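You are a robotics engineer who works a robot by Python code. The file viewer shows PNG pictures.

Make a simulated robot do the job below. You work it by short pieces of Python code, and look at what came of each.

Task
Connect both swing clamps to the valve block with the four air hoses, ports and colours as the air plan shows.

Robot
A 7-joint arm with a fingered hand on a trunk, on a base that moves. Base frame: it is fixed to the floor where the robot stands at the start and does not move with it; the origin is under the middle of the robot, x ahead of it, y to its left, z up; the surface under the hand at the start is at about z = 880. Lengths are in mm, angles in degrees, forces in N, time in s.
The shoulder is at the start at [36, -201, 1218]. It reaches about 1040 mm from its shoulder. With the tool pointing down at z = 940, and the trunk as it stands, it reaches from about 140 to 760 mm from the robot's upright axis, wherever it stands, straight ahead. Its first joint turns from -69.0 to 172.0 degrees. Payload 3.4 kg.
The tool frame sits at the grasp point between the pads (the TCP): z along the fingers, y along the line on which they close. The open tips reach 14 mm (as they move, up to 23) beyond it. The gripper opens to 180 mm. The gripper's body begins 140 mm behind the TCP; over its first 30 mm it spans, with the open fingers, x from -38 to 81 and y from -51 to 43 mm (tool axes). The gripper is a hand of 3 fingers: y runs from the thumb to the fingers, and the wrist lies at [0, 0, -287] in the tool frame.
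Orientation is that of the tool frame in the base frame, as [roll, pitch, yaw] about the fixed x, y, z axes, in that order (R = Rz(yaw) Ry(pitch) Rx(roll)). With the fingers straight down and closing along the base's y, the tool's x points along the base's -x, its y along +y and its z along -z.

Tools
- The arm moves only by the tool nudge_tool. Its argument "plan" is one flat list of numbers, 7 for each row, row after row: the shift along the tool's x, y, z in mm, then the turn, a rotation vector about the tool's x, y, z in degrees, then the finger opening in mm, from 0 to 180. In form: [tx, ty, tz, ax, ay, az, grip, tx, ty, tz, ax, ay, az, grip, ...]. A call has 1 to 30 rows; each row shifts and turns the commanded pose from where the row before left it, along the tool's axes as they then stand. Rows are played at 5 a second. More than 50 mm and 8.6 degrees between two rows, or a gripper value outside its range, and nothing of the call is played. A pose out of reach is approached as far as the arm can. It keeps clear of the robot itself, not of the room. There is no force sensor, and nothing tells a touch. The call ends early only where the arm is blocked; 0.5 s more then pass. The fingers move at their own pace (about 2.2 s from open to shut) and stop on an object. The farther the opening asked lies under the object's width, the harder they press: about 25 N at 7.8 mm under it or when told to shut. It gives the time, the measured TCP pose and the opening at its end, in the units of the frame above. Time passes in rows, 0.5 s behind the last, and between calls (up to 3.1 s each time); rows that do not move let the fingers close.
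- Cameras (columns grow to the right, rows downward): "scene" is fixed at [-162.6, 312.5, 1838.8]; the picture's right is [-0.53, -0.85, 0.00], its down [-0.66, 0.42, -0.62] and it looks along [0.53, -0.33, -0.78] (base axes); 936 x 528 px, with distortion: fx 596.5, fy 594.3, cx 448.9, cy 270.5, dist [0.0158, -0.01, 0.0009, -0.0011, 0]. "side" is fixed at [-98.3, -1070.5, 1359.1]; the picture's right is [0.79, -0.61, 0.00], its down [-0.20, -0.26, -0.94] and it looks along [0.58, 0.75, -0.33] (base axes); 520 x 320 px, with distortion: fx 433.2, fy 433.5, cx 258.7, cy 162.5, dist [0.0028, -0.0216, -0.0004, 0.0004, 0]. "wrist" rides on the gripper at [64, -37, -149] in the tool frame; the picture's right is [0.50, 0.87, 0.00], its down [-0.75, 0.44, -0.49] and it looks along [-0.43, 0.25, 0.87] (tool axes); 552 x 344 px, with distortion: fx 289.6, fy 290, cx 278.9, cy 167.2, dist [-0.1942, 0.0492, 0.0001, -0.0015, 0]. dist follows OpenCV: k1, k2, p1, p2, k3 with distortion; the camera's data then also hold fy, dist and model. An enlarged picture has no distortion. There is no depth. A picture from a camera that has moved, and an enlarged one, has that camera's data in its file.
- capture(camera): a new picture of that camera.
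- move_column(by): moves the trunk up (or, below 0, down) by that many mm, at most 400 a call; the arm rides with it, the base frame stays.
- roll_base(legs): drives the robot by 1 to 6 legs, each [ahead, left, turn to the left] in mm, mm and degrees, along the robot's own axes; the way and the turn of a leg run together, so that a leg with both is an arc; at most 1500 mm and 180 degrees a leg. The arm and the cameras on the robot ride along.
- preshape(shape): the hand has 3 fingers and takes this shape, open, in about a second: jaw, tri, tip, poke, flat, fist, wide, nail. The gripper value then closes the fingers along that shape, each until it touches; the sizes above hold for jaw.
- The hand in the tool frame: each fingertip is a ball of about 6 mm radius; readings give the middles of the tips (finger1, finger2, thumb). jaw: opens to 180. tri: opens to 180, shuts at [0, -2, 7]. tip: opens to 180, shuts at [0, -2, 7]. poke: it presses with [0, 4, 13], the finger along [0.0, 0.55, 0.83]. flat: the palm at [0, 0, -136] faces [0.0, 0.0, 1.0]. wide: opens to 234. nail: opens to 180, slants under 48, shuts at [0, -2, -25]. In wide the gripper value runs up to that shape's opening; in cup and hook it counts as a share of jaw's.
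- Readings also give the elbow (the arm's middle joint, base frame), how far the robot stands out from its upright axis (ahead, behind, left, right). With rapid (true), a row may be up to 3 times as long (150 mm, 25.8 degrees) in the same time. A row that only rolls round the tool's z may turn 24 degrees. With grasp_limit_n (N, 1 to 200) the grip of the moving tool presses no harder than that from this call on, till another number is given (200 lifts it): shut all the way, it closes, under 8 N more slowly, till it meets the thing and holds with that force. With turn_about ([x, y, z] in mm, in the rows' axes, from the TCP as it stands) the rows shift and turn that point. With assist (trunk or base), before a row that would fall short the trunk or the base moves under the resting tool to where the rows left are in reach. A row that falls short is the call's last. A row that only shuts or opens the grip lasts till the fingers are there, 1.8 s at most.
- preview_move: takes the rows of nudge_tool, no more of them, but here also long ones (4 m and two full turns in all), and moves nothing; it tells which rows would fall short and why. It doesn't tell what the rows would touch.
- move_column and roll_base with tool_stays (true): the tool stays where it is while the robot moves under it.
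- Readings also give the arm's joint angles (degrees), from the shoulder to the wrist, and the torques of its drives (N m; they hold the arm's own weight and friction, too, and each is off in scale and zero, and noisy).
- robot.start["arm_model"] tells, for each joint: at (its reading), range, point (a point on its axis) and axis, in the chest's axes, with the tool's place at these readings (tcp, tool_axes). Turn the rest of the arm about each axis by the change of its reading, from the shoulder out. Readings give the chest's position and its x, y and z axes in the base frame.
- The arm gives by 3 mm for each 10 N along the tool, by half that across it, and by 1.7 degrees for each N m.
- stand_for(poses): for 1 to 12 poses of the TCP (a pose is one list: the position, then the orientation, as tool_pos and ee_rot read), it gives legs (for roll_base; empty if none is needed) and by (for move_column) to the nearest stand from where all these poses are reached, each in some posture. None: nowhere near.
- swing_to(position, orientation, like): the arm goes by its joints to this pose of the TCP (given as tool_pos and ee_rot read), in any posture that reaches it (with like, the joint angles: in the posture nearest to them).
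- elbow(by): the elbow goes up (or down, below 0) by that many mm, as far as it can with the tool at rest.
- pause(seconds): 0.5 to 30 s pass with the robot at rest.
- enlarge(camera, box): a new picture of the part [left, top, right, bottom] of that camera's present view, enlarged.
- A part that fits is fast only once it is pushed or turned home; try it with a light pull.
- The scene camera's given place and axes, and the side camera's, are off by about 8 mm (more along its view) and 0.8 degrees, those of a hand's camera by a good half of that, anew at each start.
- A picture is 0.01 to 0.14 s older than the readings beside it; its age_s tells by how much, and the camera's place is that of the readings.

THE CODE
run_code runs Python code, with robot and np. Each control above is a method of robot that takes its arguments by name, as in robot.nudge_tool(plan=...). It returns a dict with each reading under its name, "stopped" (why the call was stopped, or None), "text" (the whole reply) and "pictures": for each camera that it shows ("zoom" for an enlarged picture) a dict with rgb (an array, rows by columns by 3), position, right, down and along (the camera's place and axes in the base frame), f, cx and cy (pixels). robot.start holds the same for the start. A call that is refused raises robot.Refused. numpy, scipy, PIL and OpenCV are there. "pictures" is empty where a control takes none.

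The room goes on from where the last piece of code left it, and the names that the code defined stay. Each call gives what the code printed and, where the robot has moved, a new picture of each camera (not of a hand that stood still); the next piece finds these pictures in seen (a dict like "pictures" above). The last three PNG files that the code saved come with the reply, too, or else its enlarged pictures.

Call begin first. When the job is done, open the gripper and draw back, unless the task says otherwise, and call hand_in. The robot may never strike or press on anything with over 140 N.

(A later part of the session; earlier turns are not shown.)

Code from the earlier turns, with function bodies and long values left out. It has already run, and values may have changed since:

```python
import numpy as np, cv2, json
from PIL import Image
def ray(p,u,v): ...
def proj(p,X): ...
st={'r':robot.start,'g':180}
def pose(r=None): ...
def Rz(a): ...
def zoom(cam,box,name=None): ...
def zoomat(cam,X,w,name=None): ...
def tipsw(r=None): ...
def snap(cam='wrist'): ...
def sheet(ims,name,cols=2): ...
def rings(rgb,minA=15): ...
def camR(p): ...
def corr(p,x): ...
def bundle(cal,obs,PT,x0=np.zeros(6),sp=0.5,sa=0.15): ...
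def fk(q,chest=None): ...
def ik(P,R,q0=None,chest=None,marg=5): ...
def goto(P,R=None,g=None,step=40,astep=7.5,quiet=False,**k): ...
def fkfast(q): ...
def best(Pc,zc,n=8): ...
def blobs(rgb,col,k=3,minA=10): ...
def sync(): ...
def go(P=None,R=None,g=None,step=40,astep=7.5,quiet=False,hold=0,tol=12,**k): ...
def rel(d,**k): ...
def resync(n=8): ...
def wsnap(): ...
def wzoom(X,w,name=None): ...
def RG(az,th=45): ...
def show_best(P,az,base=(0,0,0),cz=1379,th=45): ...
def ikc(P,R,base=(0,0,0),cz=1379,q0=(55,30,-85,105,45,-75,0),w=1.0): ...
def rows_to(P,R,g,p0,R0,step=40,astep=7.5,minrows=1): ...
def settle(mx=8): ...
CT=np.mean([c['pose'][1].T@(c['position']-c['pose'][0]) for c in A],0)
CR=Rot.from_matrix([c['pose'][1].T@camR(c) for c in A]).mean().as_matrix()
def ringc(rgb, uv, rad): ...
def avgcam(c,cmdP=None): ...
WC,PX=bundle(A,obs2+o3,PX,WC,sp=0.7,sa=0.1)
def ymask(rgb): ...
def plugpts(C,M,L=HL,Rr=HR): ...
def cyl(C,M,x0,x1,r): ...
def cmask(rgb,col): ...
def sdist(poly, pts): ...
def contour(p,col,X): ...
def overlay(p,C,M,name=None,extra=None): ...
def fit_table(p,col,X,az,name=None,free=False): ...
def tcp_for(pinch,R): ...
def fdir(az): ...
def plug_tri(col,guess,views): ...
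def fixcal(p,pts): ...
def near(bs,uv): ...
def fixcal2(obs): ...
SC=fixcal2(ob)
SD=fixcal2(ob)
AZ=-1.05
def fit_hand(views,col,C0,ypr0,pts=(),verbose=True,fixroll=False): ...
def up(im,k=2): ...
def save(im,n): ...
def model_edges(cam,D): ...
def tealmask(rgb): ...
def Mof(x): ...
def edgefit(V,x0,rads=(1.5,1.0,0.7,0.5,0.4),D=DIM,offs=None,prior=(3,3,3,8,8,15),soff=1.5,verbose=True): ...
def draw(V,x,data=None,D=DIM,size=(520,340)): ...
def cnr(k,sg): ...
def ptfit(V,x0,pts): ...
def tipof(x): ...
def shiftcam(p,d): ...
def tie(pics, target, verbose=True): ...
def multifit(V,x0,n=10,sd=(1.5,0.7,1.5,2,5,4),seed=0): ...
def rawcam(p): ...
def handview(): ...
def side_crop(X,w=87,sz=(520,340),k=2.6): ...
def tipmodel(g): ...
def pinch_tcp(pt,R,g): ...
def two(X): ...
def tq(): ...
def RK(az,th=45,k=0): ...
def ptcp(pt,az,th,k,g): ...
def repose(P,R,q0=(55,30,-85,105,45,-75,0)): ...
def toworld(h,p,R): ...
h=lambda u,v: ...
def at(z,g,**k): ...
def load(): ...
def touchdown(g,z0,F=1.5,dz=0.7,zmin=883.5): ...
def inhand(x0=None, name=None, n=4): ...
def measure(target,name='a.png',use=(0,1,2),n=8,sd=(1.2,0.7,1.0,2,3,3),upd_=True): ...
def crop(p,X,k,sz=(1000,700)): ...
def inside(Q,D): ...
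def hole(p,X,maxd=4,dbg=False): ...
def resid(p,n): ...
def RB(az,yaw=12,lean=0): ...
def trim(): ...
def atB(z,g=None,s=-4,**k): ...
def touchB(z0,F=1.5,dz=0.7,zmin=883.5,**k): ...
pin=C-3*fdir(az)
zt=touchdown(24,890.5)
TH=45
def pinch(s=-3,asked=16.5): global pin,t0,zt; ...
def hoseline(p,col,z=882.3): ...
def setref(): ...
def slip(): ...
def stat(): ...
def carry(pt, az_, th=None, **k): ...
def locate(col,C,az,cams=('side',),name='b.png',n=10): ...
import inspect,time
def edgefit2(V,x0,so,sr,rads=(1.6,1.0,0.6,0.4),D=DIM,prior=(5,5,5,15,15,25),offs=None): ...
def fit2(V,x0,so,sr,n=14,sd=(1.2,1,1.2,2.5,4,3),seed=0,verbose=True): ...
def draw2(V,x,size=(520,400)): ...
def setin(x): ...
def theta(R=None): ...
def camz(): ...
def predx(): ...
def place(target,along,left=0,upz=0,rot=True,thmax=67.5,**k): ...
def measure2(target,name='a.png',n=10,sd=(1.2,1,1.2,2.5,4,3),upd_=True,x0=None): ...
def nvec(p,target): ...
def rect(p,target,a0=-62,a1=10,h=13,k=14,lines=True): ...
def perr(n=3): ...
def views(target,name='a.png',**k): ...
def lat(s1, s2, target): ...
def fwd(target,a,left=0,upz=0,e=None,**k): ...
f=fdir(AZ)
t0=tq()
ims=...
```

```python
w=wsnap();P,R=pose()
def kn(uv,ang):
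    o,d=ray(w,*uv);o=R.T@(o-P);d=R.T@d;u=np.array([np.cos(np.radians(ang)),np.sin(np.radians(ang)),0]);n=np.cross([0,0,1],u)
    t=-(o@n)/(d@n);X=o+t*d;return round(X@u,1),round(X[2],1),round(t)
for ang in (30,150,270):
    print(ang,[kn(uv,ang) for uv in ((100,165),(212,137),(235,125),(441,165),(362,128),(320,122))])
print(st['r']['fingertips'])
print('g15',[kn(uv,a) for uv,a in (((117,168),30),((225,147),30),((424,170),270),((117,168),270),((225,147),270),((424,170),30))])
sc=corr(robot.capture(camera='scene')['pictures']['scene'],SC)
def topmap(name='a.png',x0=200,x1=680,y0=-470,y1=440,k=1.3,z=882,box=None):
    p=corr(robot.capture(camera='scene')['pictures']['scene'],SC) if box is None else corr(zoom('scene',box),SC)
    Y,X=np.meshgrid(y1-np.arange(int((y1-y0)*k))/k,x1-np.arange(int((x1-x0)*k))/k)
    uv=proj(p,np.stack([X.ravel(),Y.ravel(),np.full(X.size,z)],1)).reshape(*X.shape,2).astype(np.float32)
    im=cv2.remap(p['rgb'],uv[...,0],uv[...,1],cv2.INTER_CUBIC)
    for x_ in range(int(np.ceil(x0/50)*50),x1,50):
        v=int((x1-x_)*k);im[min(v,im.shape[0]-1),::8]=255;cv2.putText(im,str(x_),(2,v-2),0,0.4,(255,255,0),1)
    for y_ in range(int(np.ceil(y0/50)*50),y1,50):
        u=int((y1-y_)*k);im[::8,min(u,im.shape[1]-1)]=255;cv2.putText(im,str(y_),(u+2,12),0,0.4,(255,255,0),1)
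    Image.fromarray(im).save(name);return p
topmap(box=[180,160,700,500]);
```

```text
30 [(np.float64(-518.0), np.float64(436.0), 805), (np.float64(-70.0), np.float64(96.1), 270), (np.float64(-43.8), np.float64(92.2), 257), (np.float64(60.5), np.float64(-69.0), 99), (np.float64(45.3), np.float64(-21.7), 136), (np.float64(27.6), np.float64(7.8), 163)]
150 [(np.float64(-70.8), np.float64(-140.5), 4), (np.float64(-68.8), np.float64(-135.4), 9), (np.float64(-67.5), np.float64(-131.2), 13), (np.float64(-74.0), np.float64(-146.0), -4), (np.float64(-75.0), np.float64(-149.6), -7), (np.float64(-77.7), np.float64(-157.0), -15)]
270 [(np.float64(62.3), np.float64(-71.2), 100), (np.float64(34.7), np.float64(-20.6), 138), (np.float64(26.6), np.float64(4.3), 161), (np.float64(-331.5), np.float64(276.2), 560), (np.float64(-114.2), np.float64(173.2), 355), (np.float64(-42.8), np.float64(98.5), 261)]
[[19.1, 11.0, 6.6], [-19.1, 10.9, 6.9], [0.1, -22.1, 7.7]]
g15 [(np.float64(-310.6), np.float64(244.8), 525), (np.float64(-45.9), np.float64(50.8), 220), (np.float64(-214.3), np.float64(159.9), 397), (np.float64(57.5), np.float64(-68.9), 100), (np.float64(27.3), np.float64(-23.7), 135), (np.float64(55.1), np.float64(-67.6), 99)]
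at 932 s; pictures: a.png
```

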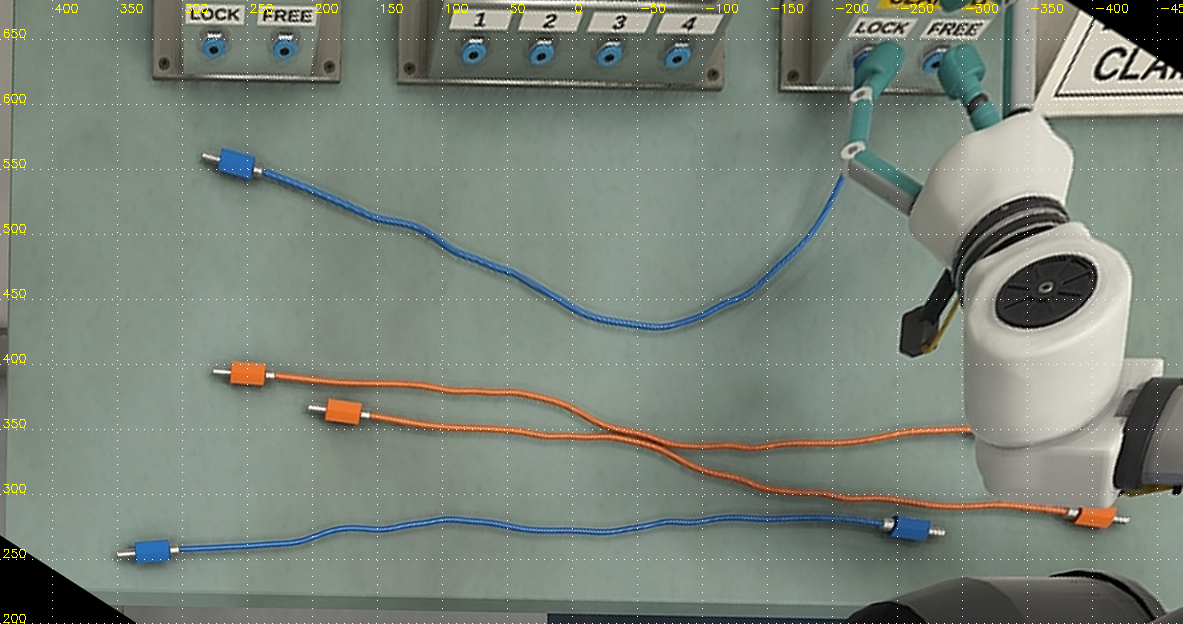

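```python
def hover(C_,az_,z=50,back=20,**k):
    return go(ptcp(np.array([C_[0],C_[1],886.6+z])-back*fdir(az_),az_,TH,1,30),RK(az_,TH,1),30,**k)
TH=45
go([490,-100,1030],RK(20,52,1),30,grasp_limit_n=6)
go([490,120,1020],RK(60,45,1),30)
C=np.array([552.,259,886.6]);az=77
hover(C,az,step=25);settle();trim()
C,az=locate('b',C,az,cams=('scene',));print(C,az,st['r']['elbow'])
```

```text
at [ 490.4  -99.1 1030.4] err [0.4 0.9 0.4] [0.3 0.  0.1] q [  83.   74. -124.  133.   -4.  -41.   29.] gap 29.1
at [ 492.4  120.7 1019.3] err [ 2.4  0.7 -0.7] [-0.1 -0.3 -0.1] q [  97.   45. -130.  122.   28.  -20.   -2.] gap 29.1
at [548.7 242.5 947.4] err [ 0.6  0.6 -1.6] [0.1 0.  0. ] q [  96.   17. -140.   91.   39.    6.   -8.] gap 29.1
  rest 1 [549.1 242.4 947.6] err [ 1.   0.5 -1.4] [-0.1 -0.3  0. ] tq [26.14, -0.13, 7.58, -2.16, -0.27, 0.39, -0.03]
plug [549.92, 257.18, 74.72] med res 0.07 473
located [550.1, 257.8, 886.6, 74.5, -1.6, -0.1] [154, 154, 154, 154]
[550.1 257.8 886.6] 74.54204078311479 [335.9, -189.2, 1381.3]
at 942 s; pictures: scene, wrist, side, b.png
```

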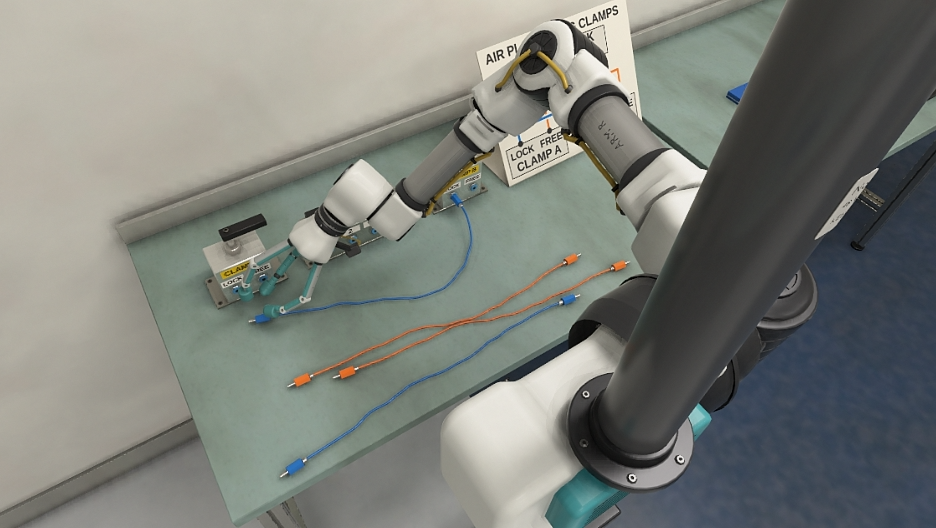

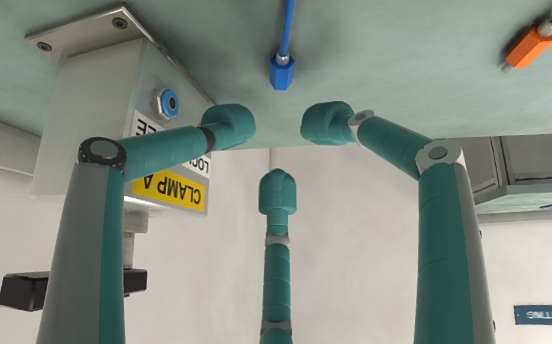

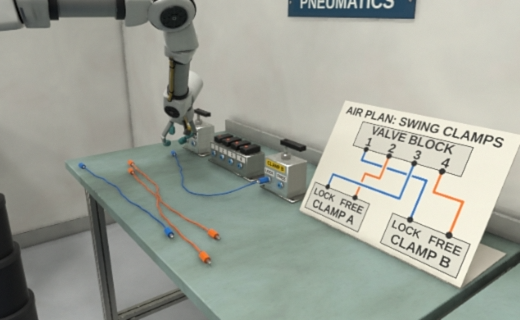

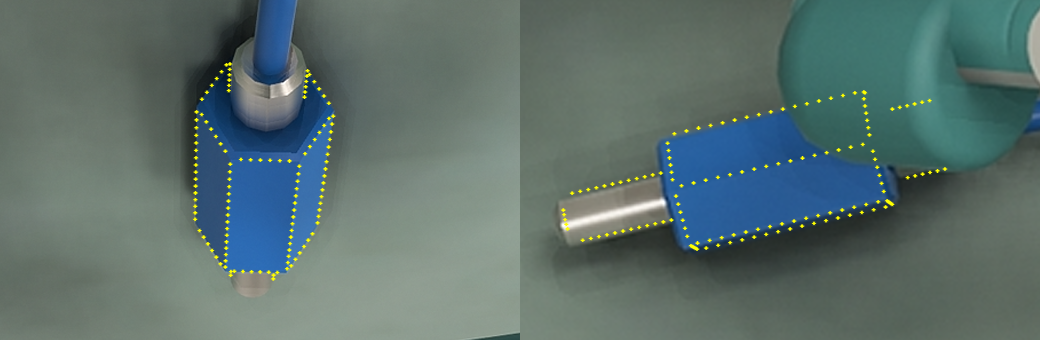

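```python
def pinch(s=-3,asked=16,lift=10):
    global pin,t0,zt
    pin=C+s*fdir(az)
    at(905,27,step=8,grasp_limit_n=6);at(893,27,step=6);settle();t0=tq()
    z=890.5
    while z>=884:
        at(z,24,hold=1);f=load()
        if f[2]>1.5: break
        z-=0.7
    zt=z;print('touch',round(z,1),f)
    at(zt-2.5,asked,hold=6,grasp_limit_n=6);print(load(),st['r']['finger_gap'],st['r']['fingertips'])
    rel([0,0,lift],step=3,hold=1,quiet=True);print(load(),st['r']['finger_gap'],st['r']['fingertips'])
pinch(-3,16,lift=6)
def two(X,cam='scene'):
    z=corr(zoomat(cam,X,156 if cam=='scene' else 87),SC if cam=='scene' else SD)
    return [handview()['rgb'][:340,:520],crop(z,X,1.5 if cam=='scene' else 2.6,(520,340))['rgb']]
sheet(two(C),'a.png')
```

```text
rest 1 [551.  257.5 904.7] err [ 1.1  0.7 -0.1] [0.2 0.1 0.1] tq [26.08, -0.47, 7.81, -1.28, -0.37, 0.38, -0.01]
touch 889.1 [-1.  -1.6  1.6]
[-0.2 -1.1  2.9] 16.6 [[9.3, 8.0, 6.1], [-6.3, 4.1, 5.4], [0.2, -14.4, 6.5]]
[ 0.9  1.5 -1.2] 14.9 [[12.4, 6.7, 6.8], [-12.5, 7.4, 7.3], [0.2, -14.4, 6.5]]
at 953 s; pictures: scene, wrist, side, a.png
```

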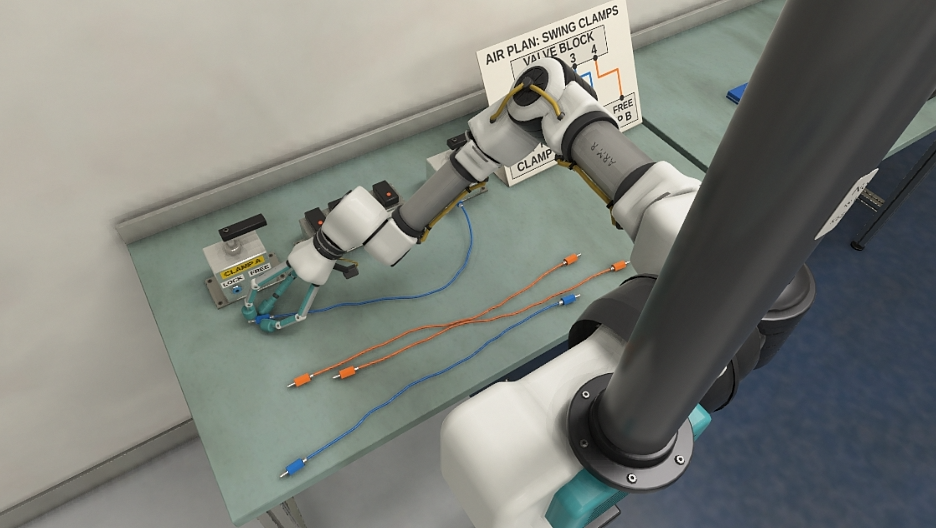

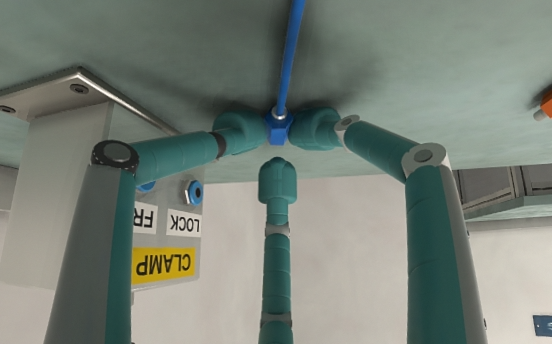

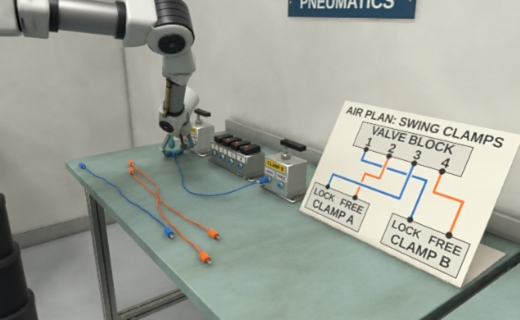

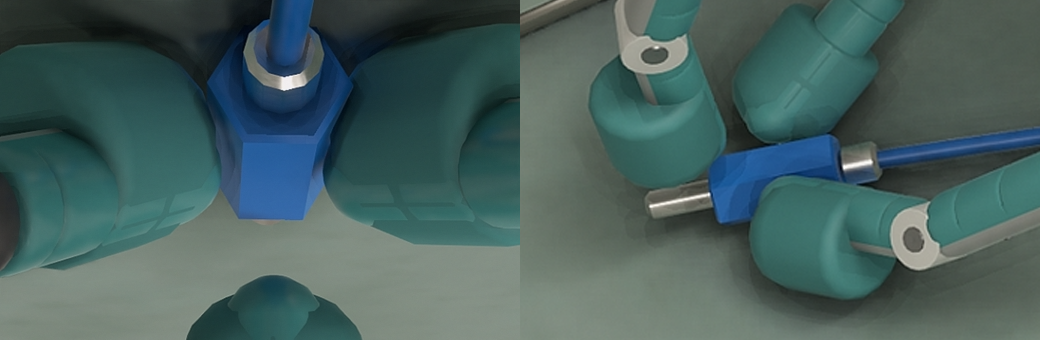

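```python
at(893,27,hold=3);at(905,27,step=6,hold=2)
def fitin(x0,name='b.png',n=24,sd=(1,2,1.2,2,3,3),P=None):
    V=[toworld(handview(),*st['cmd'])];x=multifit(V,np.array(x0,float),n=n,sd=sd)
    if name: sheet(draw(V,x),name,1)
    return x
def balls(x):
    P,R=st['cmd'];T=P+np.array(st['r']['fingertips'])@R.T
    return ((T-x[:3])@Mof(x)).round(1).tolist()
C,az=locate('b',C,az,cams=('scene',))
pin=C-3*fdir(az)
at(893,27,step=6);settle();t0=tq()
for z in (890,888,886,884,882):
    at(z,24,hold=2);print(z,load(),tipsw()[:,2].round(1),st['r']['fingertips'])
at(882,16,hold=6,grasp_limit_n=6);print(load(),st['r']['finger_gap'],tipsw()[:,2].round(1),st['r']['fingertips'])
ims=two(C)
for i in range(4):
    rel([0,0,3],hold=2,quiet=True);print(load(),st['r']['finger_gap'],tipsw()[:,2].round(1),st['r']['fingertips'])
    if i in (1,3): ims+=two(C)
sheet(ims,'a.png')
```

```text
plug [549.52, 261.5, 72.11] med res 0.05 510
located [549.6, 261.9, 886.7, 71.7, -1.6, -0.0] [131, 131, 131, 131]
  rest 1 [548.  259.9 904.1] err [-1.3 -1.  -0.7] [-0.   0.1  0.1] tq [25.58, -0.61, 8.16, -0.62, -0.43, 0.39, 0.0]
890 [-0.8 -0.9  0.7] [888.9 908.7 891. ] [[16.3, 9.0, 7.8], [-16.4, 9.7, 8.4], [-0.6, -17.6, 6.1]]
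888 [-0.4 -1.   1.6] [887.4 906.5 888.8] [[16.1, 9.4, 7.0], [-16.4, 9.7, 8.4], [-0.6, -17.6, 6.1]]
886 [ 0.2 -1.7  5.3] [886.5 906.  887.8] [[15.3, 9.0, 8.0], [-16.4, 9.7, 8.4], [-0.5, -16.3, 7.3]]
884 [-0.2 -2.4  8.3] [886.3 905.8 886.2] [[15.3, 9.0, 8.0], [-16.4, 9.7, 8.4], [0.8, -18.7, 7.1]]
882 [-1.2 -3.6 12.3] [886.3 905.8 887.2] [[15.3, 9.0, 8.0], [-16.4, 9.7, 8.4], [0.2, -17.0, 6.9]]
[ 2.4 -0.8  8.6] 19.4 [888.9 898.7 886.9] [[10.3, 9.1, 6.3], [-6.9, 5.1, 5.4], [0.7, -13.2, 6.5]]
[2.1 0.2 3.6] 18.6 [887.1 898.5 886.3] [[12.1, 9.0, 6.4], [-7.0, 4.2, 4.5], [0.7, -13.2, 6.5]]
[ 0.2  0.2 -0.5] 18.5 [889.2 900.9 888.2] [[12.1, 9.0, 6.4], [-9.0, 5.8, 6.7], [-0.5, -14.9, 6.9]]
[-0.3 -0.6  0.3] 17.5 [890.7 902.5 891.5] [[12.6, 8.3, 6.9], [-8.4, 4.8, 6.7], [0.1, -13.7, 5.6]]
[ 0.   0.  -0.4] 17.5 [893.6 905.4 894.4] [[12.6, 8.3, 6.9], [-8.4, 4.8, 6.7], [0.1, -13.7, 5.6]]
at 970 s; pictures: scene, wrist, side, b.png, a.png
```

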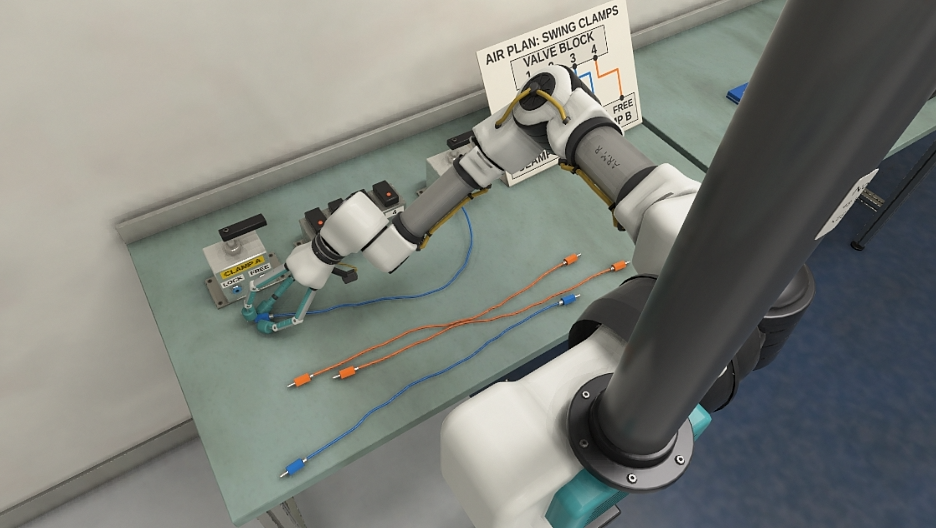

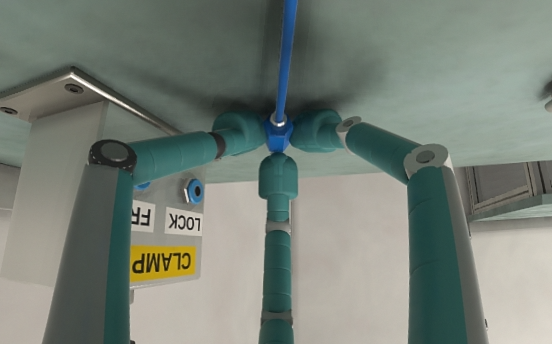

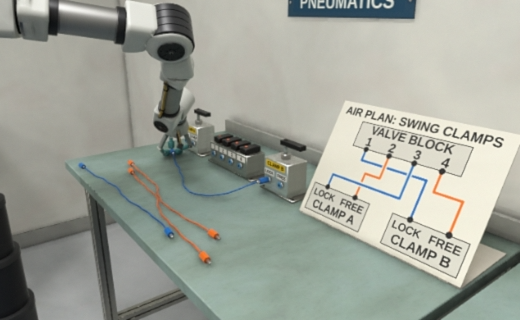

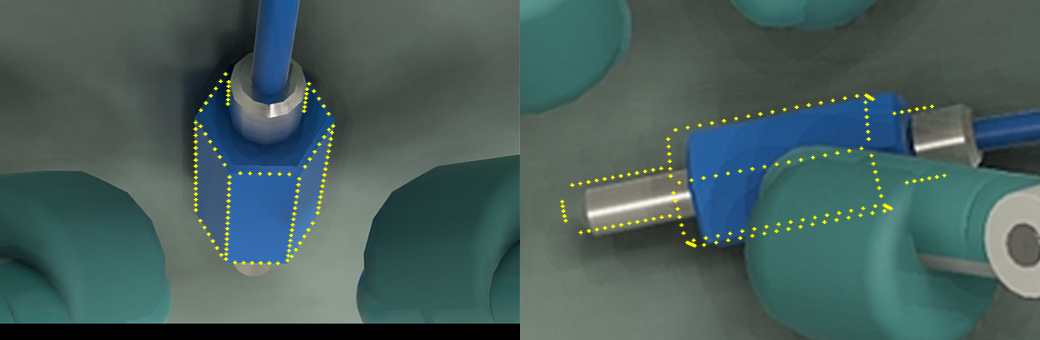

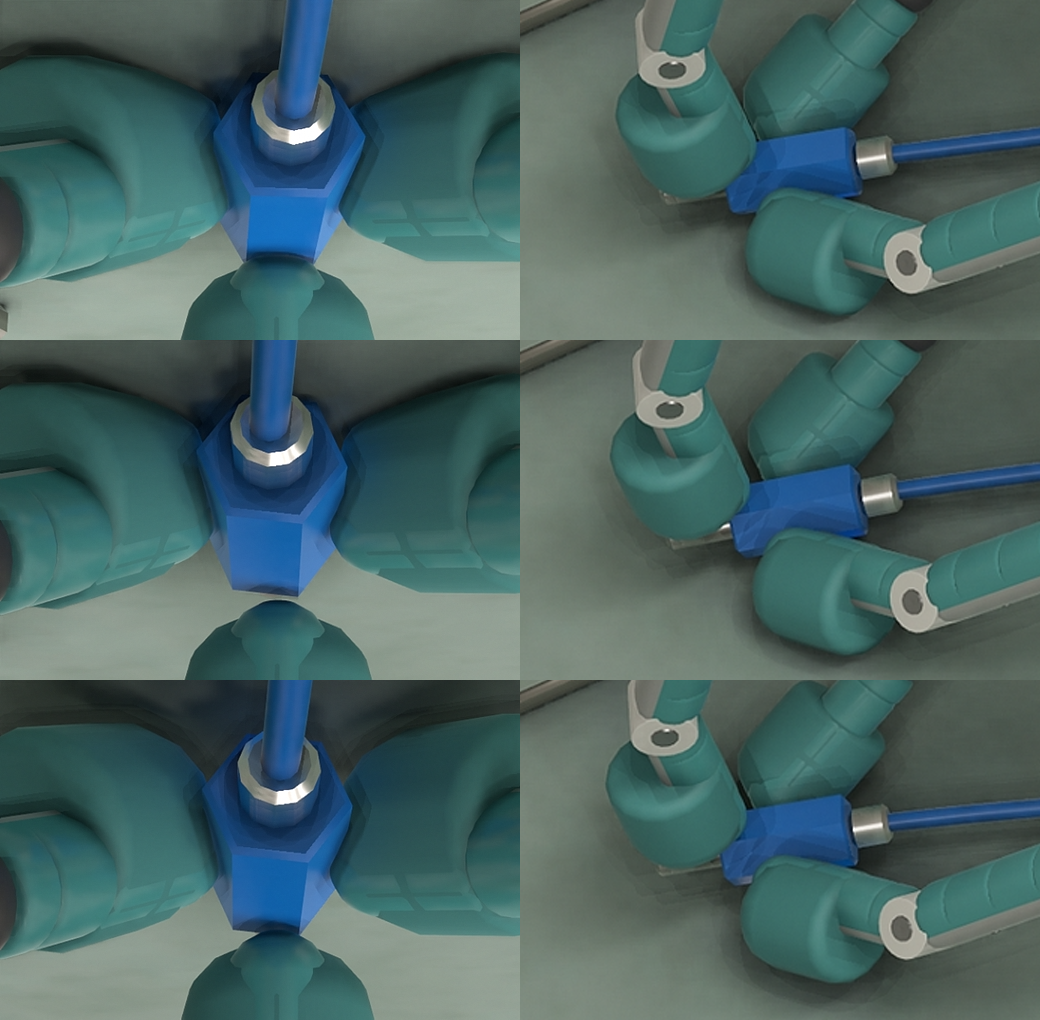

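```python
P,R=st['cmd']
x0=np.r_[P+RG(az,TH)@[0,7,7],az,3,0]
x=fitin(x0);print(balls(x),Mof(x).T@(P-x[:3]));setin(x)
z=corr(zoomat('scene',x[:3],156),SC)
V=[toworld(handview(),P,R),z]
x2=fit2(V,x,(0.1,2),(0.15,0.25),n=12);print(balls(x2));sheet(draw2(V,x2),'a.png')
```

```text
95 [548.6, 259.0, 892.9, 69.8, -1.5, 5.6]
  95 [548.7, 259.3, 892.8, 69.8, -1.5, 5.5]
  93 [548.8, 259.5, 892.7, 69.9, -1.6, 5.3]
[[-0.3, 13.5, 0.0], [12.0, 1.5, 12.7], [-0.4, -11.7, 3.3]] [ 0.3  1.  10.9]
  183 [101.0, 83.0] [548.6, 259.0, 892.9, 70.0, -1.4, 5.9, -0.0, 0.0, 0.3, 1.8]
  178 [101.0, 79.0] [548.6, 259.1, 892.8, 70.0, -1.5, 5.8, -0.0, 0.0, 0.4, 1.8]
  178 [101.0, 78.0] [548.6, 259.1, 892.9, 70.0, -1.5, 5.8, -0.0, 0.0, 0.3, 1.8]
[[-0.2, 13.4, -0.0], [11.9, 1.5, 12.8], [-0.5, -11.7, 3.4]]
at 970 s; pictures: b.png, a.png
```

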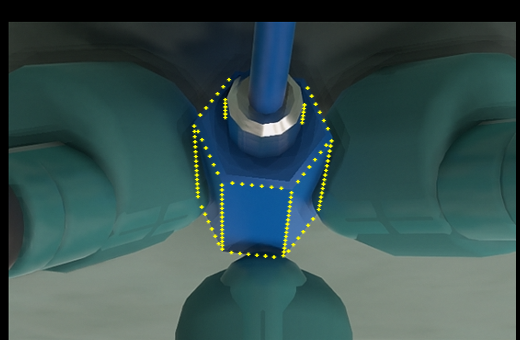

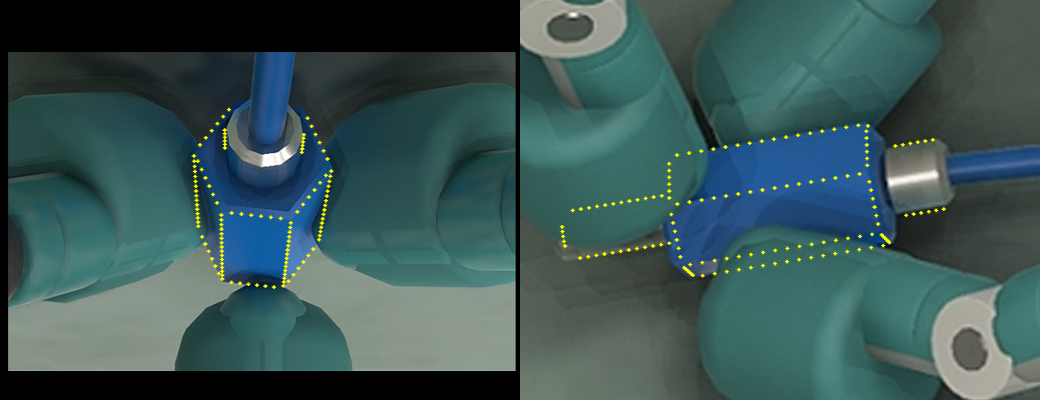

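```python
def held(): 
    ft=np.array(st['r']['fingertips']);return np.hypot(ft[:,0],ft[:,1]).round(1).tolist(),st['r']['finger_gap']
pz=(st['cmd'][0]+RG(az,TH)@[0,7,6.5]);print(pz)
zc=pz[2]-2.5
for pt,a in (([520,250],76),([490,232],84),([460,208],92),([432,178],98),([410,145],100)):
    carry([*pt,zc],a,step=7,astep=2,hold=1);h=held();print(pt,h)
    if h[0][1]>12.5: break
settle()
sheet(two(np.r_[pt,zc]),'a.png');topmap('b.png',box=[180,160,700,500]);
```

```text
[548.6 258.7 894.4]
[520, 250] ([15.1, 9.7, 13.7], 17.3)
[490, 232] ([13.9, 9.7, 13.7], 17.2)
[460, 208] ([13.9, 9.7, 13.7], 17.2)
[432, 178] ([14.5, 9.2, 13.3], 16.7)
[410, 145] ([14.5, 9.2, 13.3], 17.0)
  rest 1 [408.3 144.3 902.2] err [-1.6 -1.   0.8] [ 0.2  0.2 -0.1] tq [23.47, -0.74, 7.36, -0.04, 0.21, 0.3, -0.02]
at 984 s; pictures: scene, wrist, side, a.png, b.png
```

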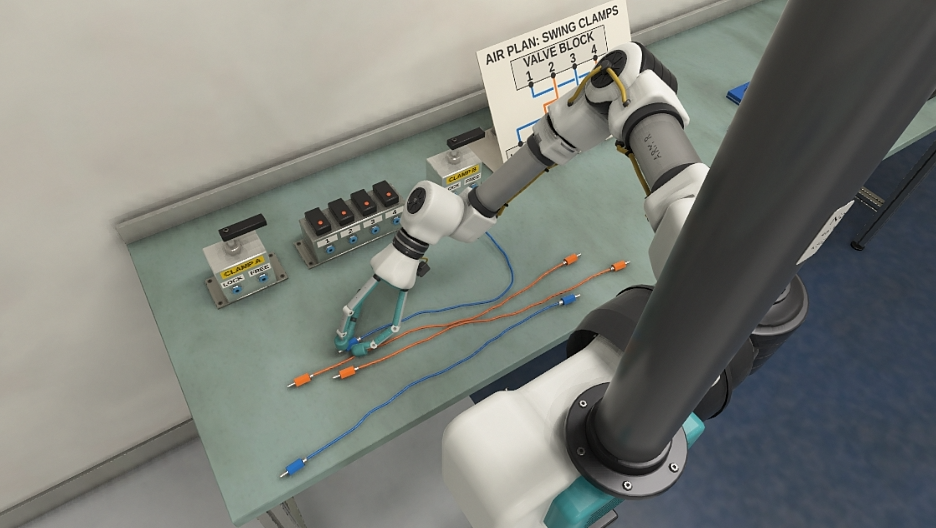

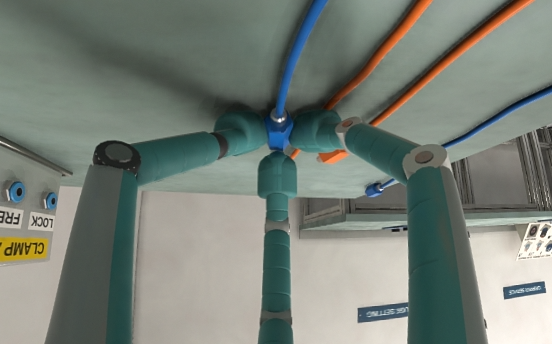

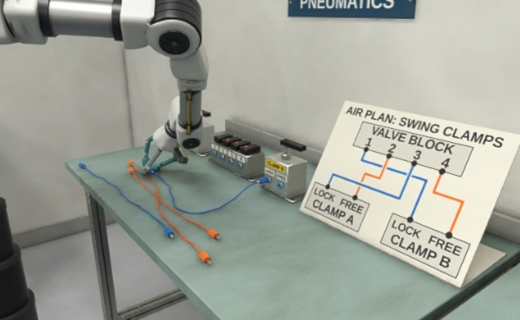

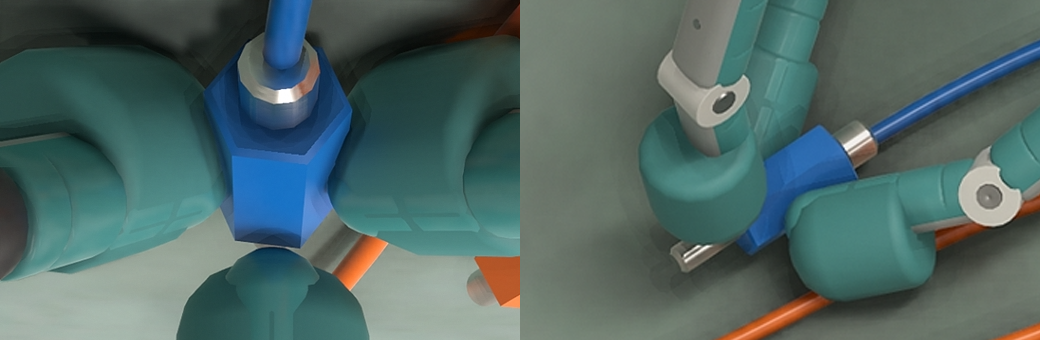

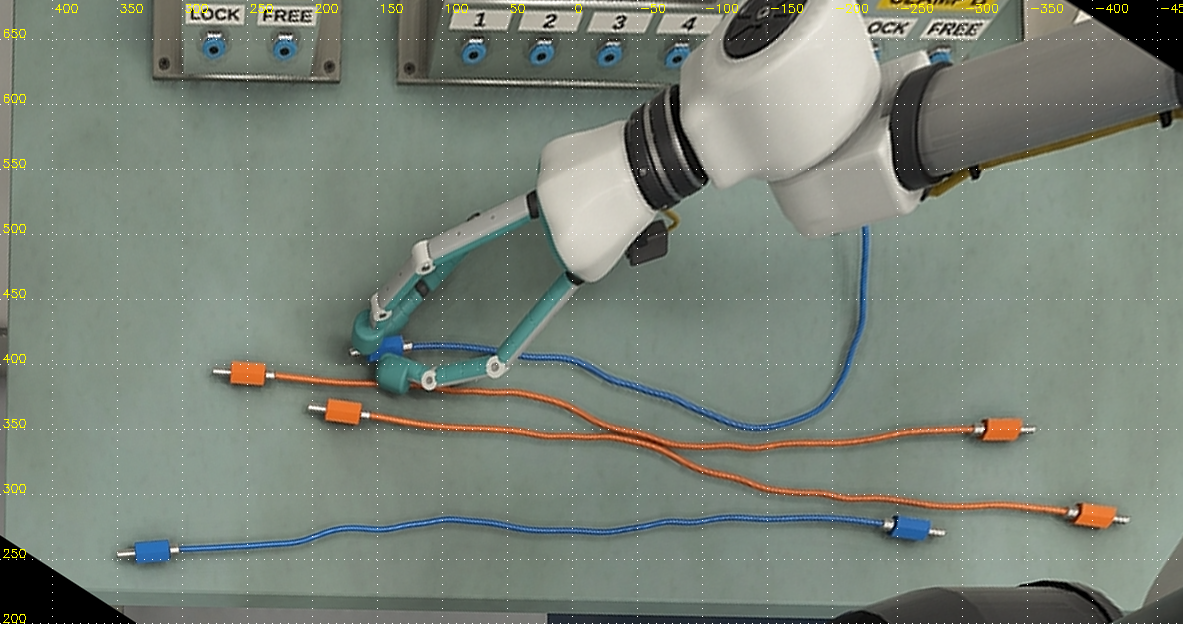

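```python
az=100;pin=np.array([410,145,886.6])
rel([0,0,-4],step=2,hold=1,quiet=True)
at(888.5,24,hold=4);print(load())
def station(x0):
    # plug on the bench between the open tips, from the wrist and scene views
    P,R=st['cmd'];z=corr(zoomat('scene',x0[:3],156),SC);V=[toworld(handview(),P,R),z]
    x=multifit(V[:1],x0,n=20,sd=(1.5,2,1.2,2,2,2));x=fit2(V,x,(0.1,2),(0.15,0.25),n=6,verbose=False)
    print(np.round(x,1).tolist(),balls(x));sheet(draw2(V,x),'a.png');return x
x=station(np.r_[pin,az,-1.5,0])
```

```text
[-0.5 -3.5  1.6]
  129 [409.0, 146.8, 886.1, 96.1, -0.9, -0.3]
  128 [409.0, 146.8, 886.1, 96.1, -0.9, -0.3]
  128 [409.1, 146.8, 886.1, 96.1, -0.9, -0.3]
[409.1, 146.7, 886.1, 96.1, -0.9, -0.3, -0.0, 0.0, 1.5, 1.2] [[-2.1, 15.6, 3.9], [18.1, 0.3, 20.8], [-1.0, -16.9, 2.9]]
at 986 s; pictures: scene, wrist, side, a.png
```

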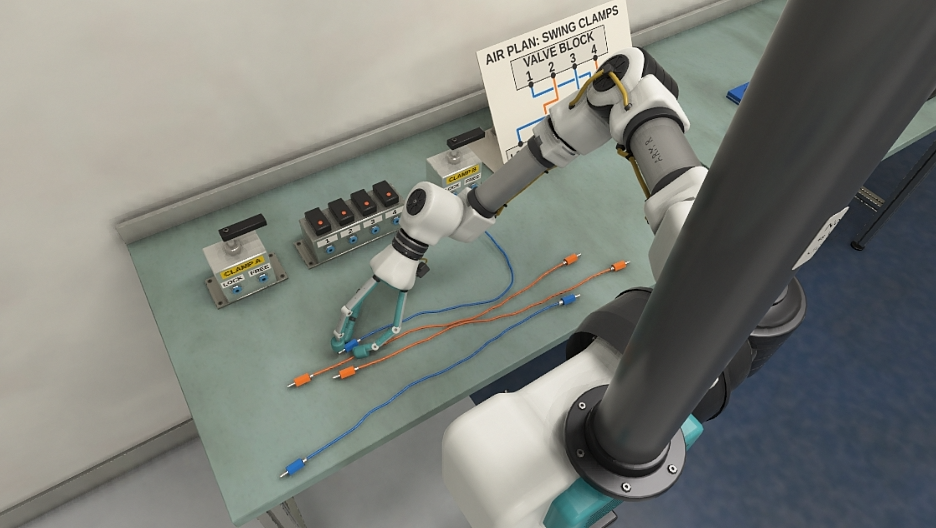

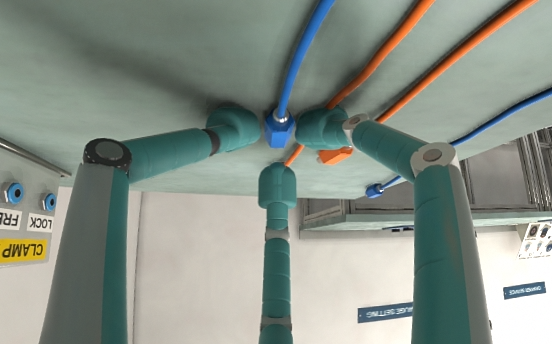

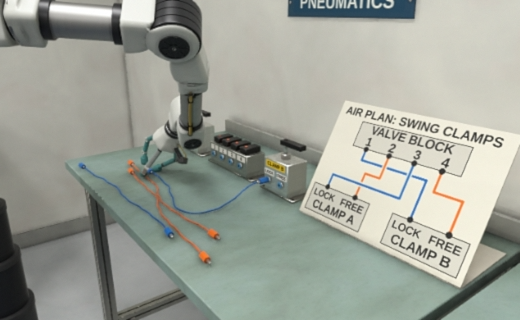

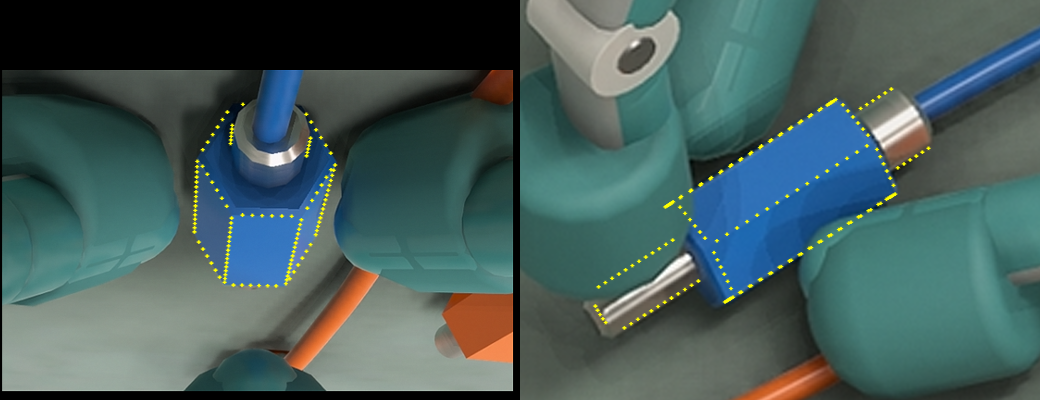

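```python
def pinch2(lift=15,zp=882.5):
    global t0
    at(891,24,hold=2,grasp_limit_n=6);t0=tq()
    for z in (887,zp): at(z,24,hold=2,step=2.5)
    print('press',load(),tipsw()[:,2].round(1))
    at(zp,16,hold=6,grasp_limit_n=6);print(load(),held())
    rel([0,0,lift],step=2.5,hold=2,quiet=True);print(load(),held())
C=x[:3].copy();az=96.5;pin=C-4.2*fdir(az)
pinch2()
P,R=st['cmd'];x=fitin(np.r_[P+RG(az,TH)@[0,7,7]+4*fdir(az),az,0,0]);print(balls(x));setin(x)
w=wsnap();H=hoseline(w,'o');H=H[(np.abs(H[:,0]-384)<14)]
for y in range(40,230,15):
    m=np.abs(H[:,1]-y)<7.5
    if m.any(): print(y,H[m,0].mean().round(1),m.sum())
z=corr(zoomat('scene',[384,130,882],156),SC);H=hoseline(z,'o');H=H[(np.abs(H[:,0]-384)<14)]
print([(y,H[np.abs(H[:,1]-y)<7.5,0].mean().round(1)) for y in range(40,230,15) if (np.abs(H[:,1]-y)<7.5).any()])
```

```text
press [-1.5 -1.5  9.6] [889.6 906.6 887.2]
[0.5 0.3 5.5] ([14.4, 10.1, 11.9], 15.0)
[-0.2  0.8 -1.4] ([14.9, 11.2, 13.4], 11.6)
  92 [407.3, 147.2, 895.2, 96.9, -1.3, -4.3]
  91 [407.3, 147.2, 895.2, 96.9, -1.2, -4.3]
  56 [406.7, 147.3, 895.1, 94.8, -2.2, 0.0]
[[-3.3, 11.7, 3.2], [8.3, -3.3, 14.7], [-4.0, -13.3, 0.7]]
55 382.1 16
70 382.5 25
85 382.9 18
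100 384.0 24
115 386.6 13
130 387.8 4
205 387.0 1
220 387.3 6
[(40, np.float64(379.9)), (55, np.float64(381.0)), (70, np.float64(381.4)), (85, np.float64(381.8)), (100, np.float64(381.9)), (115, np.float64(384.7)), (145, np.float64(386.9)), (160, np.float64(387.4)), (175, np.float64(387.7)), (190, np.float64(388.4)), (205, np.float64(389.7)), (220, np.float64(391.1))]
at 994 s; pictures: scene, wrist, side, b.png
```

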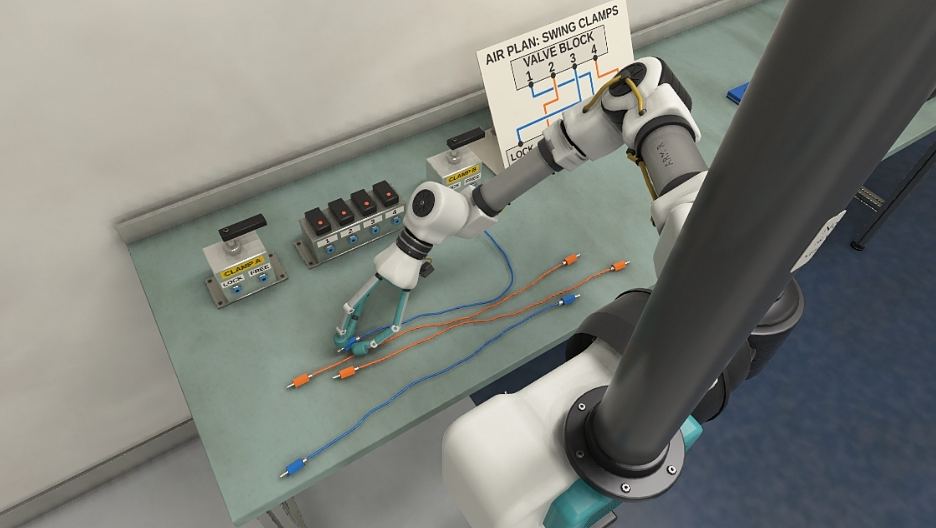

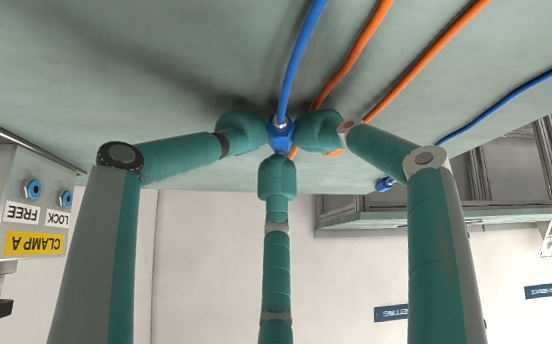

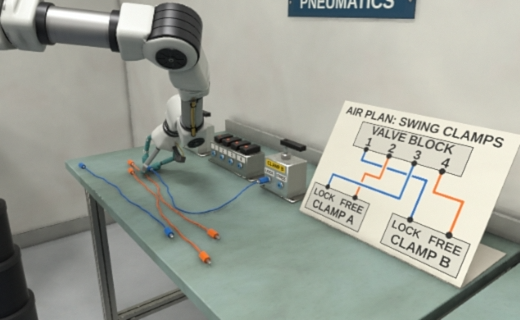

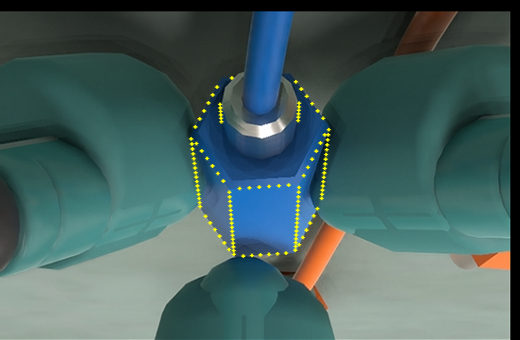

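```python
def onto(pt,az_):
    global az
    az=az_
    P,R=st['cmd'];R2=RK(az,TH,1);c=P+R@st['inC']
    go(np.r_[pt[:2],c[2]]-R2@st['inC'],R2,step=5,astep=2,hold=3,quiet=True);print(held())
def seat(dz=12.5):
    global t0
    t0=tq()
    for d in (dz-6,3,3):
        rel([0,0,-d],step=2,hold=2,quiet=True);print(load(),held(),tipsw()[:,2].round(1))
    return two(predx()[:3])
def shut():
    rel([0,0,1.5],hold=1,quiet=True);go(g=0,hold=8,grasp_limit_n=12,quiet=True);print(load(),held())
    rel([0,0,18],step=3,hold=2,quiet=True);print(load(),held())
    return two(predx()[:3])
onto([387.3,144],93)
ims=two(predx()[:3]);ims+=seat()
sheet(ims,'a.png')
```

```text
([14.9, 11.2, 13.4], 11.6)
[-0.3 -1.3  0.9] ([14.9, 11.2, 13.4], 11.5) [890.3 903.1 889.6]
[ 0.5 -0.5  3.3] ([14.9, 11.2, 13.4], 11.5) [889.7 902.6 889.1]
[-0.2 -0.3  6.4] ([14.4, 11.2, 11.5], 11.6) [889.1 900.2 888.7]
at 1000 s; pictures: scene, wrist, side, a.png
```

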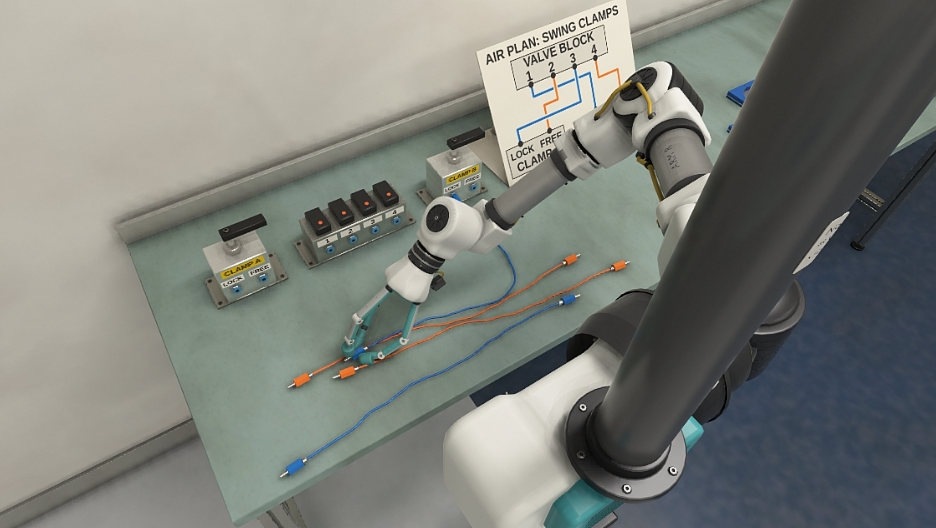

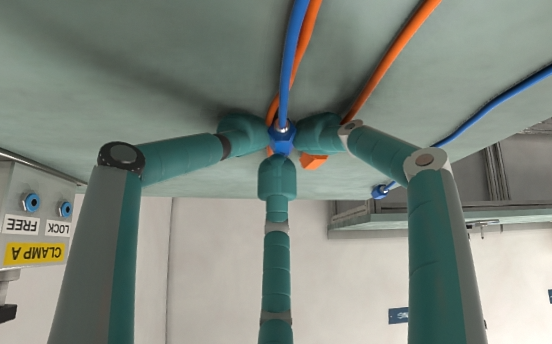

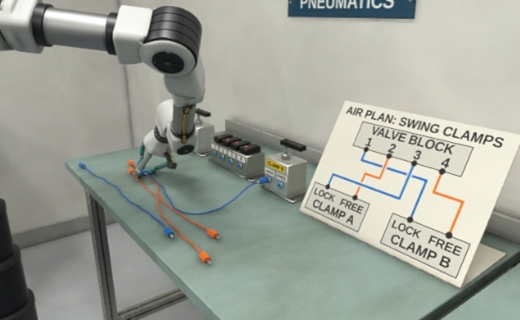

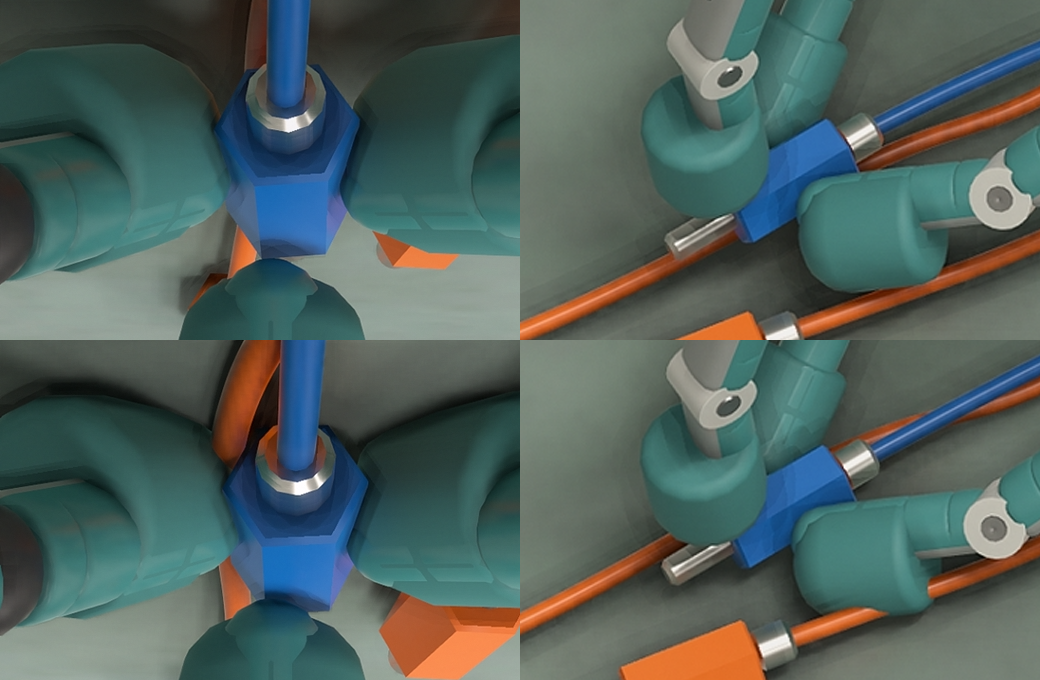

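```python
rel([0,0,12],step=2.5,hold=3,quiet=True);print(load(),held())
def wcmd():
    w=robot.capture(camera='wrist')['pictures']['wrist'];P,R=st['cmd']
    q=dict(w);q['position']=CT.copy();q['right'],q['down'],q['along']=CR.T
    return toworld(corr(q,WC),P,R)
def under(col,x,rng=16):
    H=hoseline(wcmd(),col);Q=(H-x[:3])@Rz(x[3]);Q=Q[(np.abs(Q[:,1])<rng)&(np.abs(Q[:,0])<90)]
    out=[(a,round(float(np.median(Q[np.abs(Q[:,0]-a)<5,1])),1)) for a in range(-70,80,10) if (np.abs(Q[:,0]-a)<5).any()]
    print(out);return out
x=fitin(predx());print(balls(x));setin(x)
under('o',x)
sheet(two(x[:3]),'a.png')
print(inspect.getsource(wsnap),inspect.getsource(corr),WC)
```

```text
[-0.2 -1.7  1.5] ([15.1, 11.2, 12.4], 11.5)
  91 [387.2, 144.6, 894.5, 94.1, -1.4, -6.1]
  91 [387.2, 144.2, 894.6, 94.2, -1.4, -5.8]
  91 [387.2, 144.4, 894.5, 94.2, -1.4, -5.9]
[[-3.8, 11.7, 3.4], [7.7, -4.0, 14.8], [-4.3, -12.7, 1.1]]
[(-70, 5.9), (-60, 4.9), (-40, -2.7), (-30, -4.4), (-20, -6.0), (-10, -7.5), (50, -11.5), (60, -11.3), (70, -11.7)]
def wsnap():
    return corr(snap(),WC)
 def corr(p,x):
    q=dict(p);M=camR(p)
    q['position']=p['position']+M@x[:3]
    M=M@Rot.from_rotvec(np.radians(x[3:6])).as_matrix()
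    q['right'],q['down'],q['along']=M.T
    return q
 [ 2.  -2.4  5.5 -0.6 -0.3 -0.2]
at 1003 s; pictures: scene, wrist, side, b.png, a.png
```

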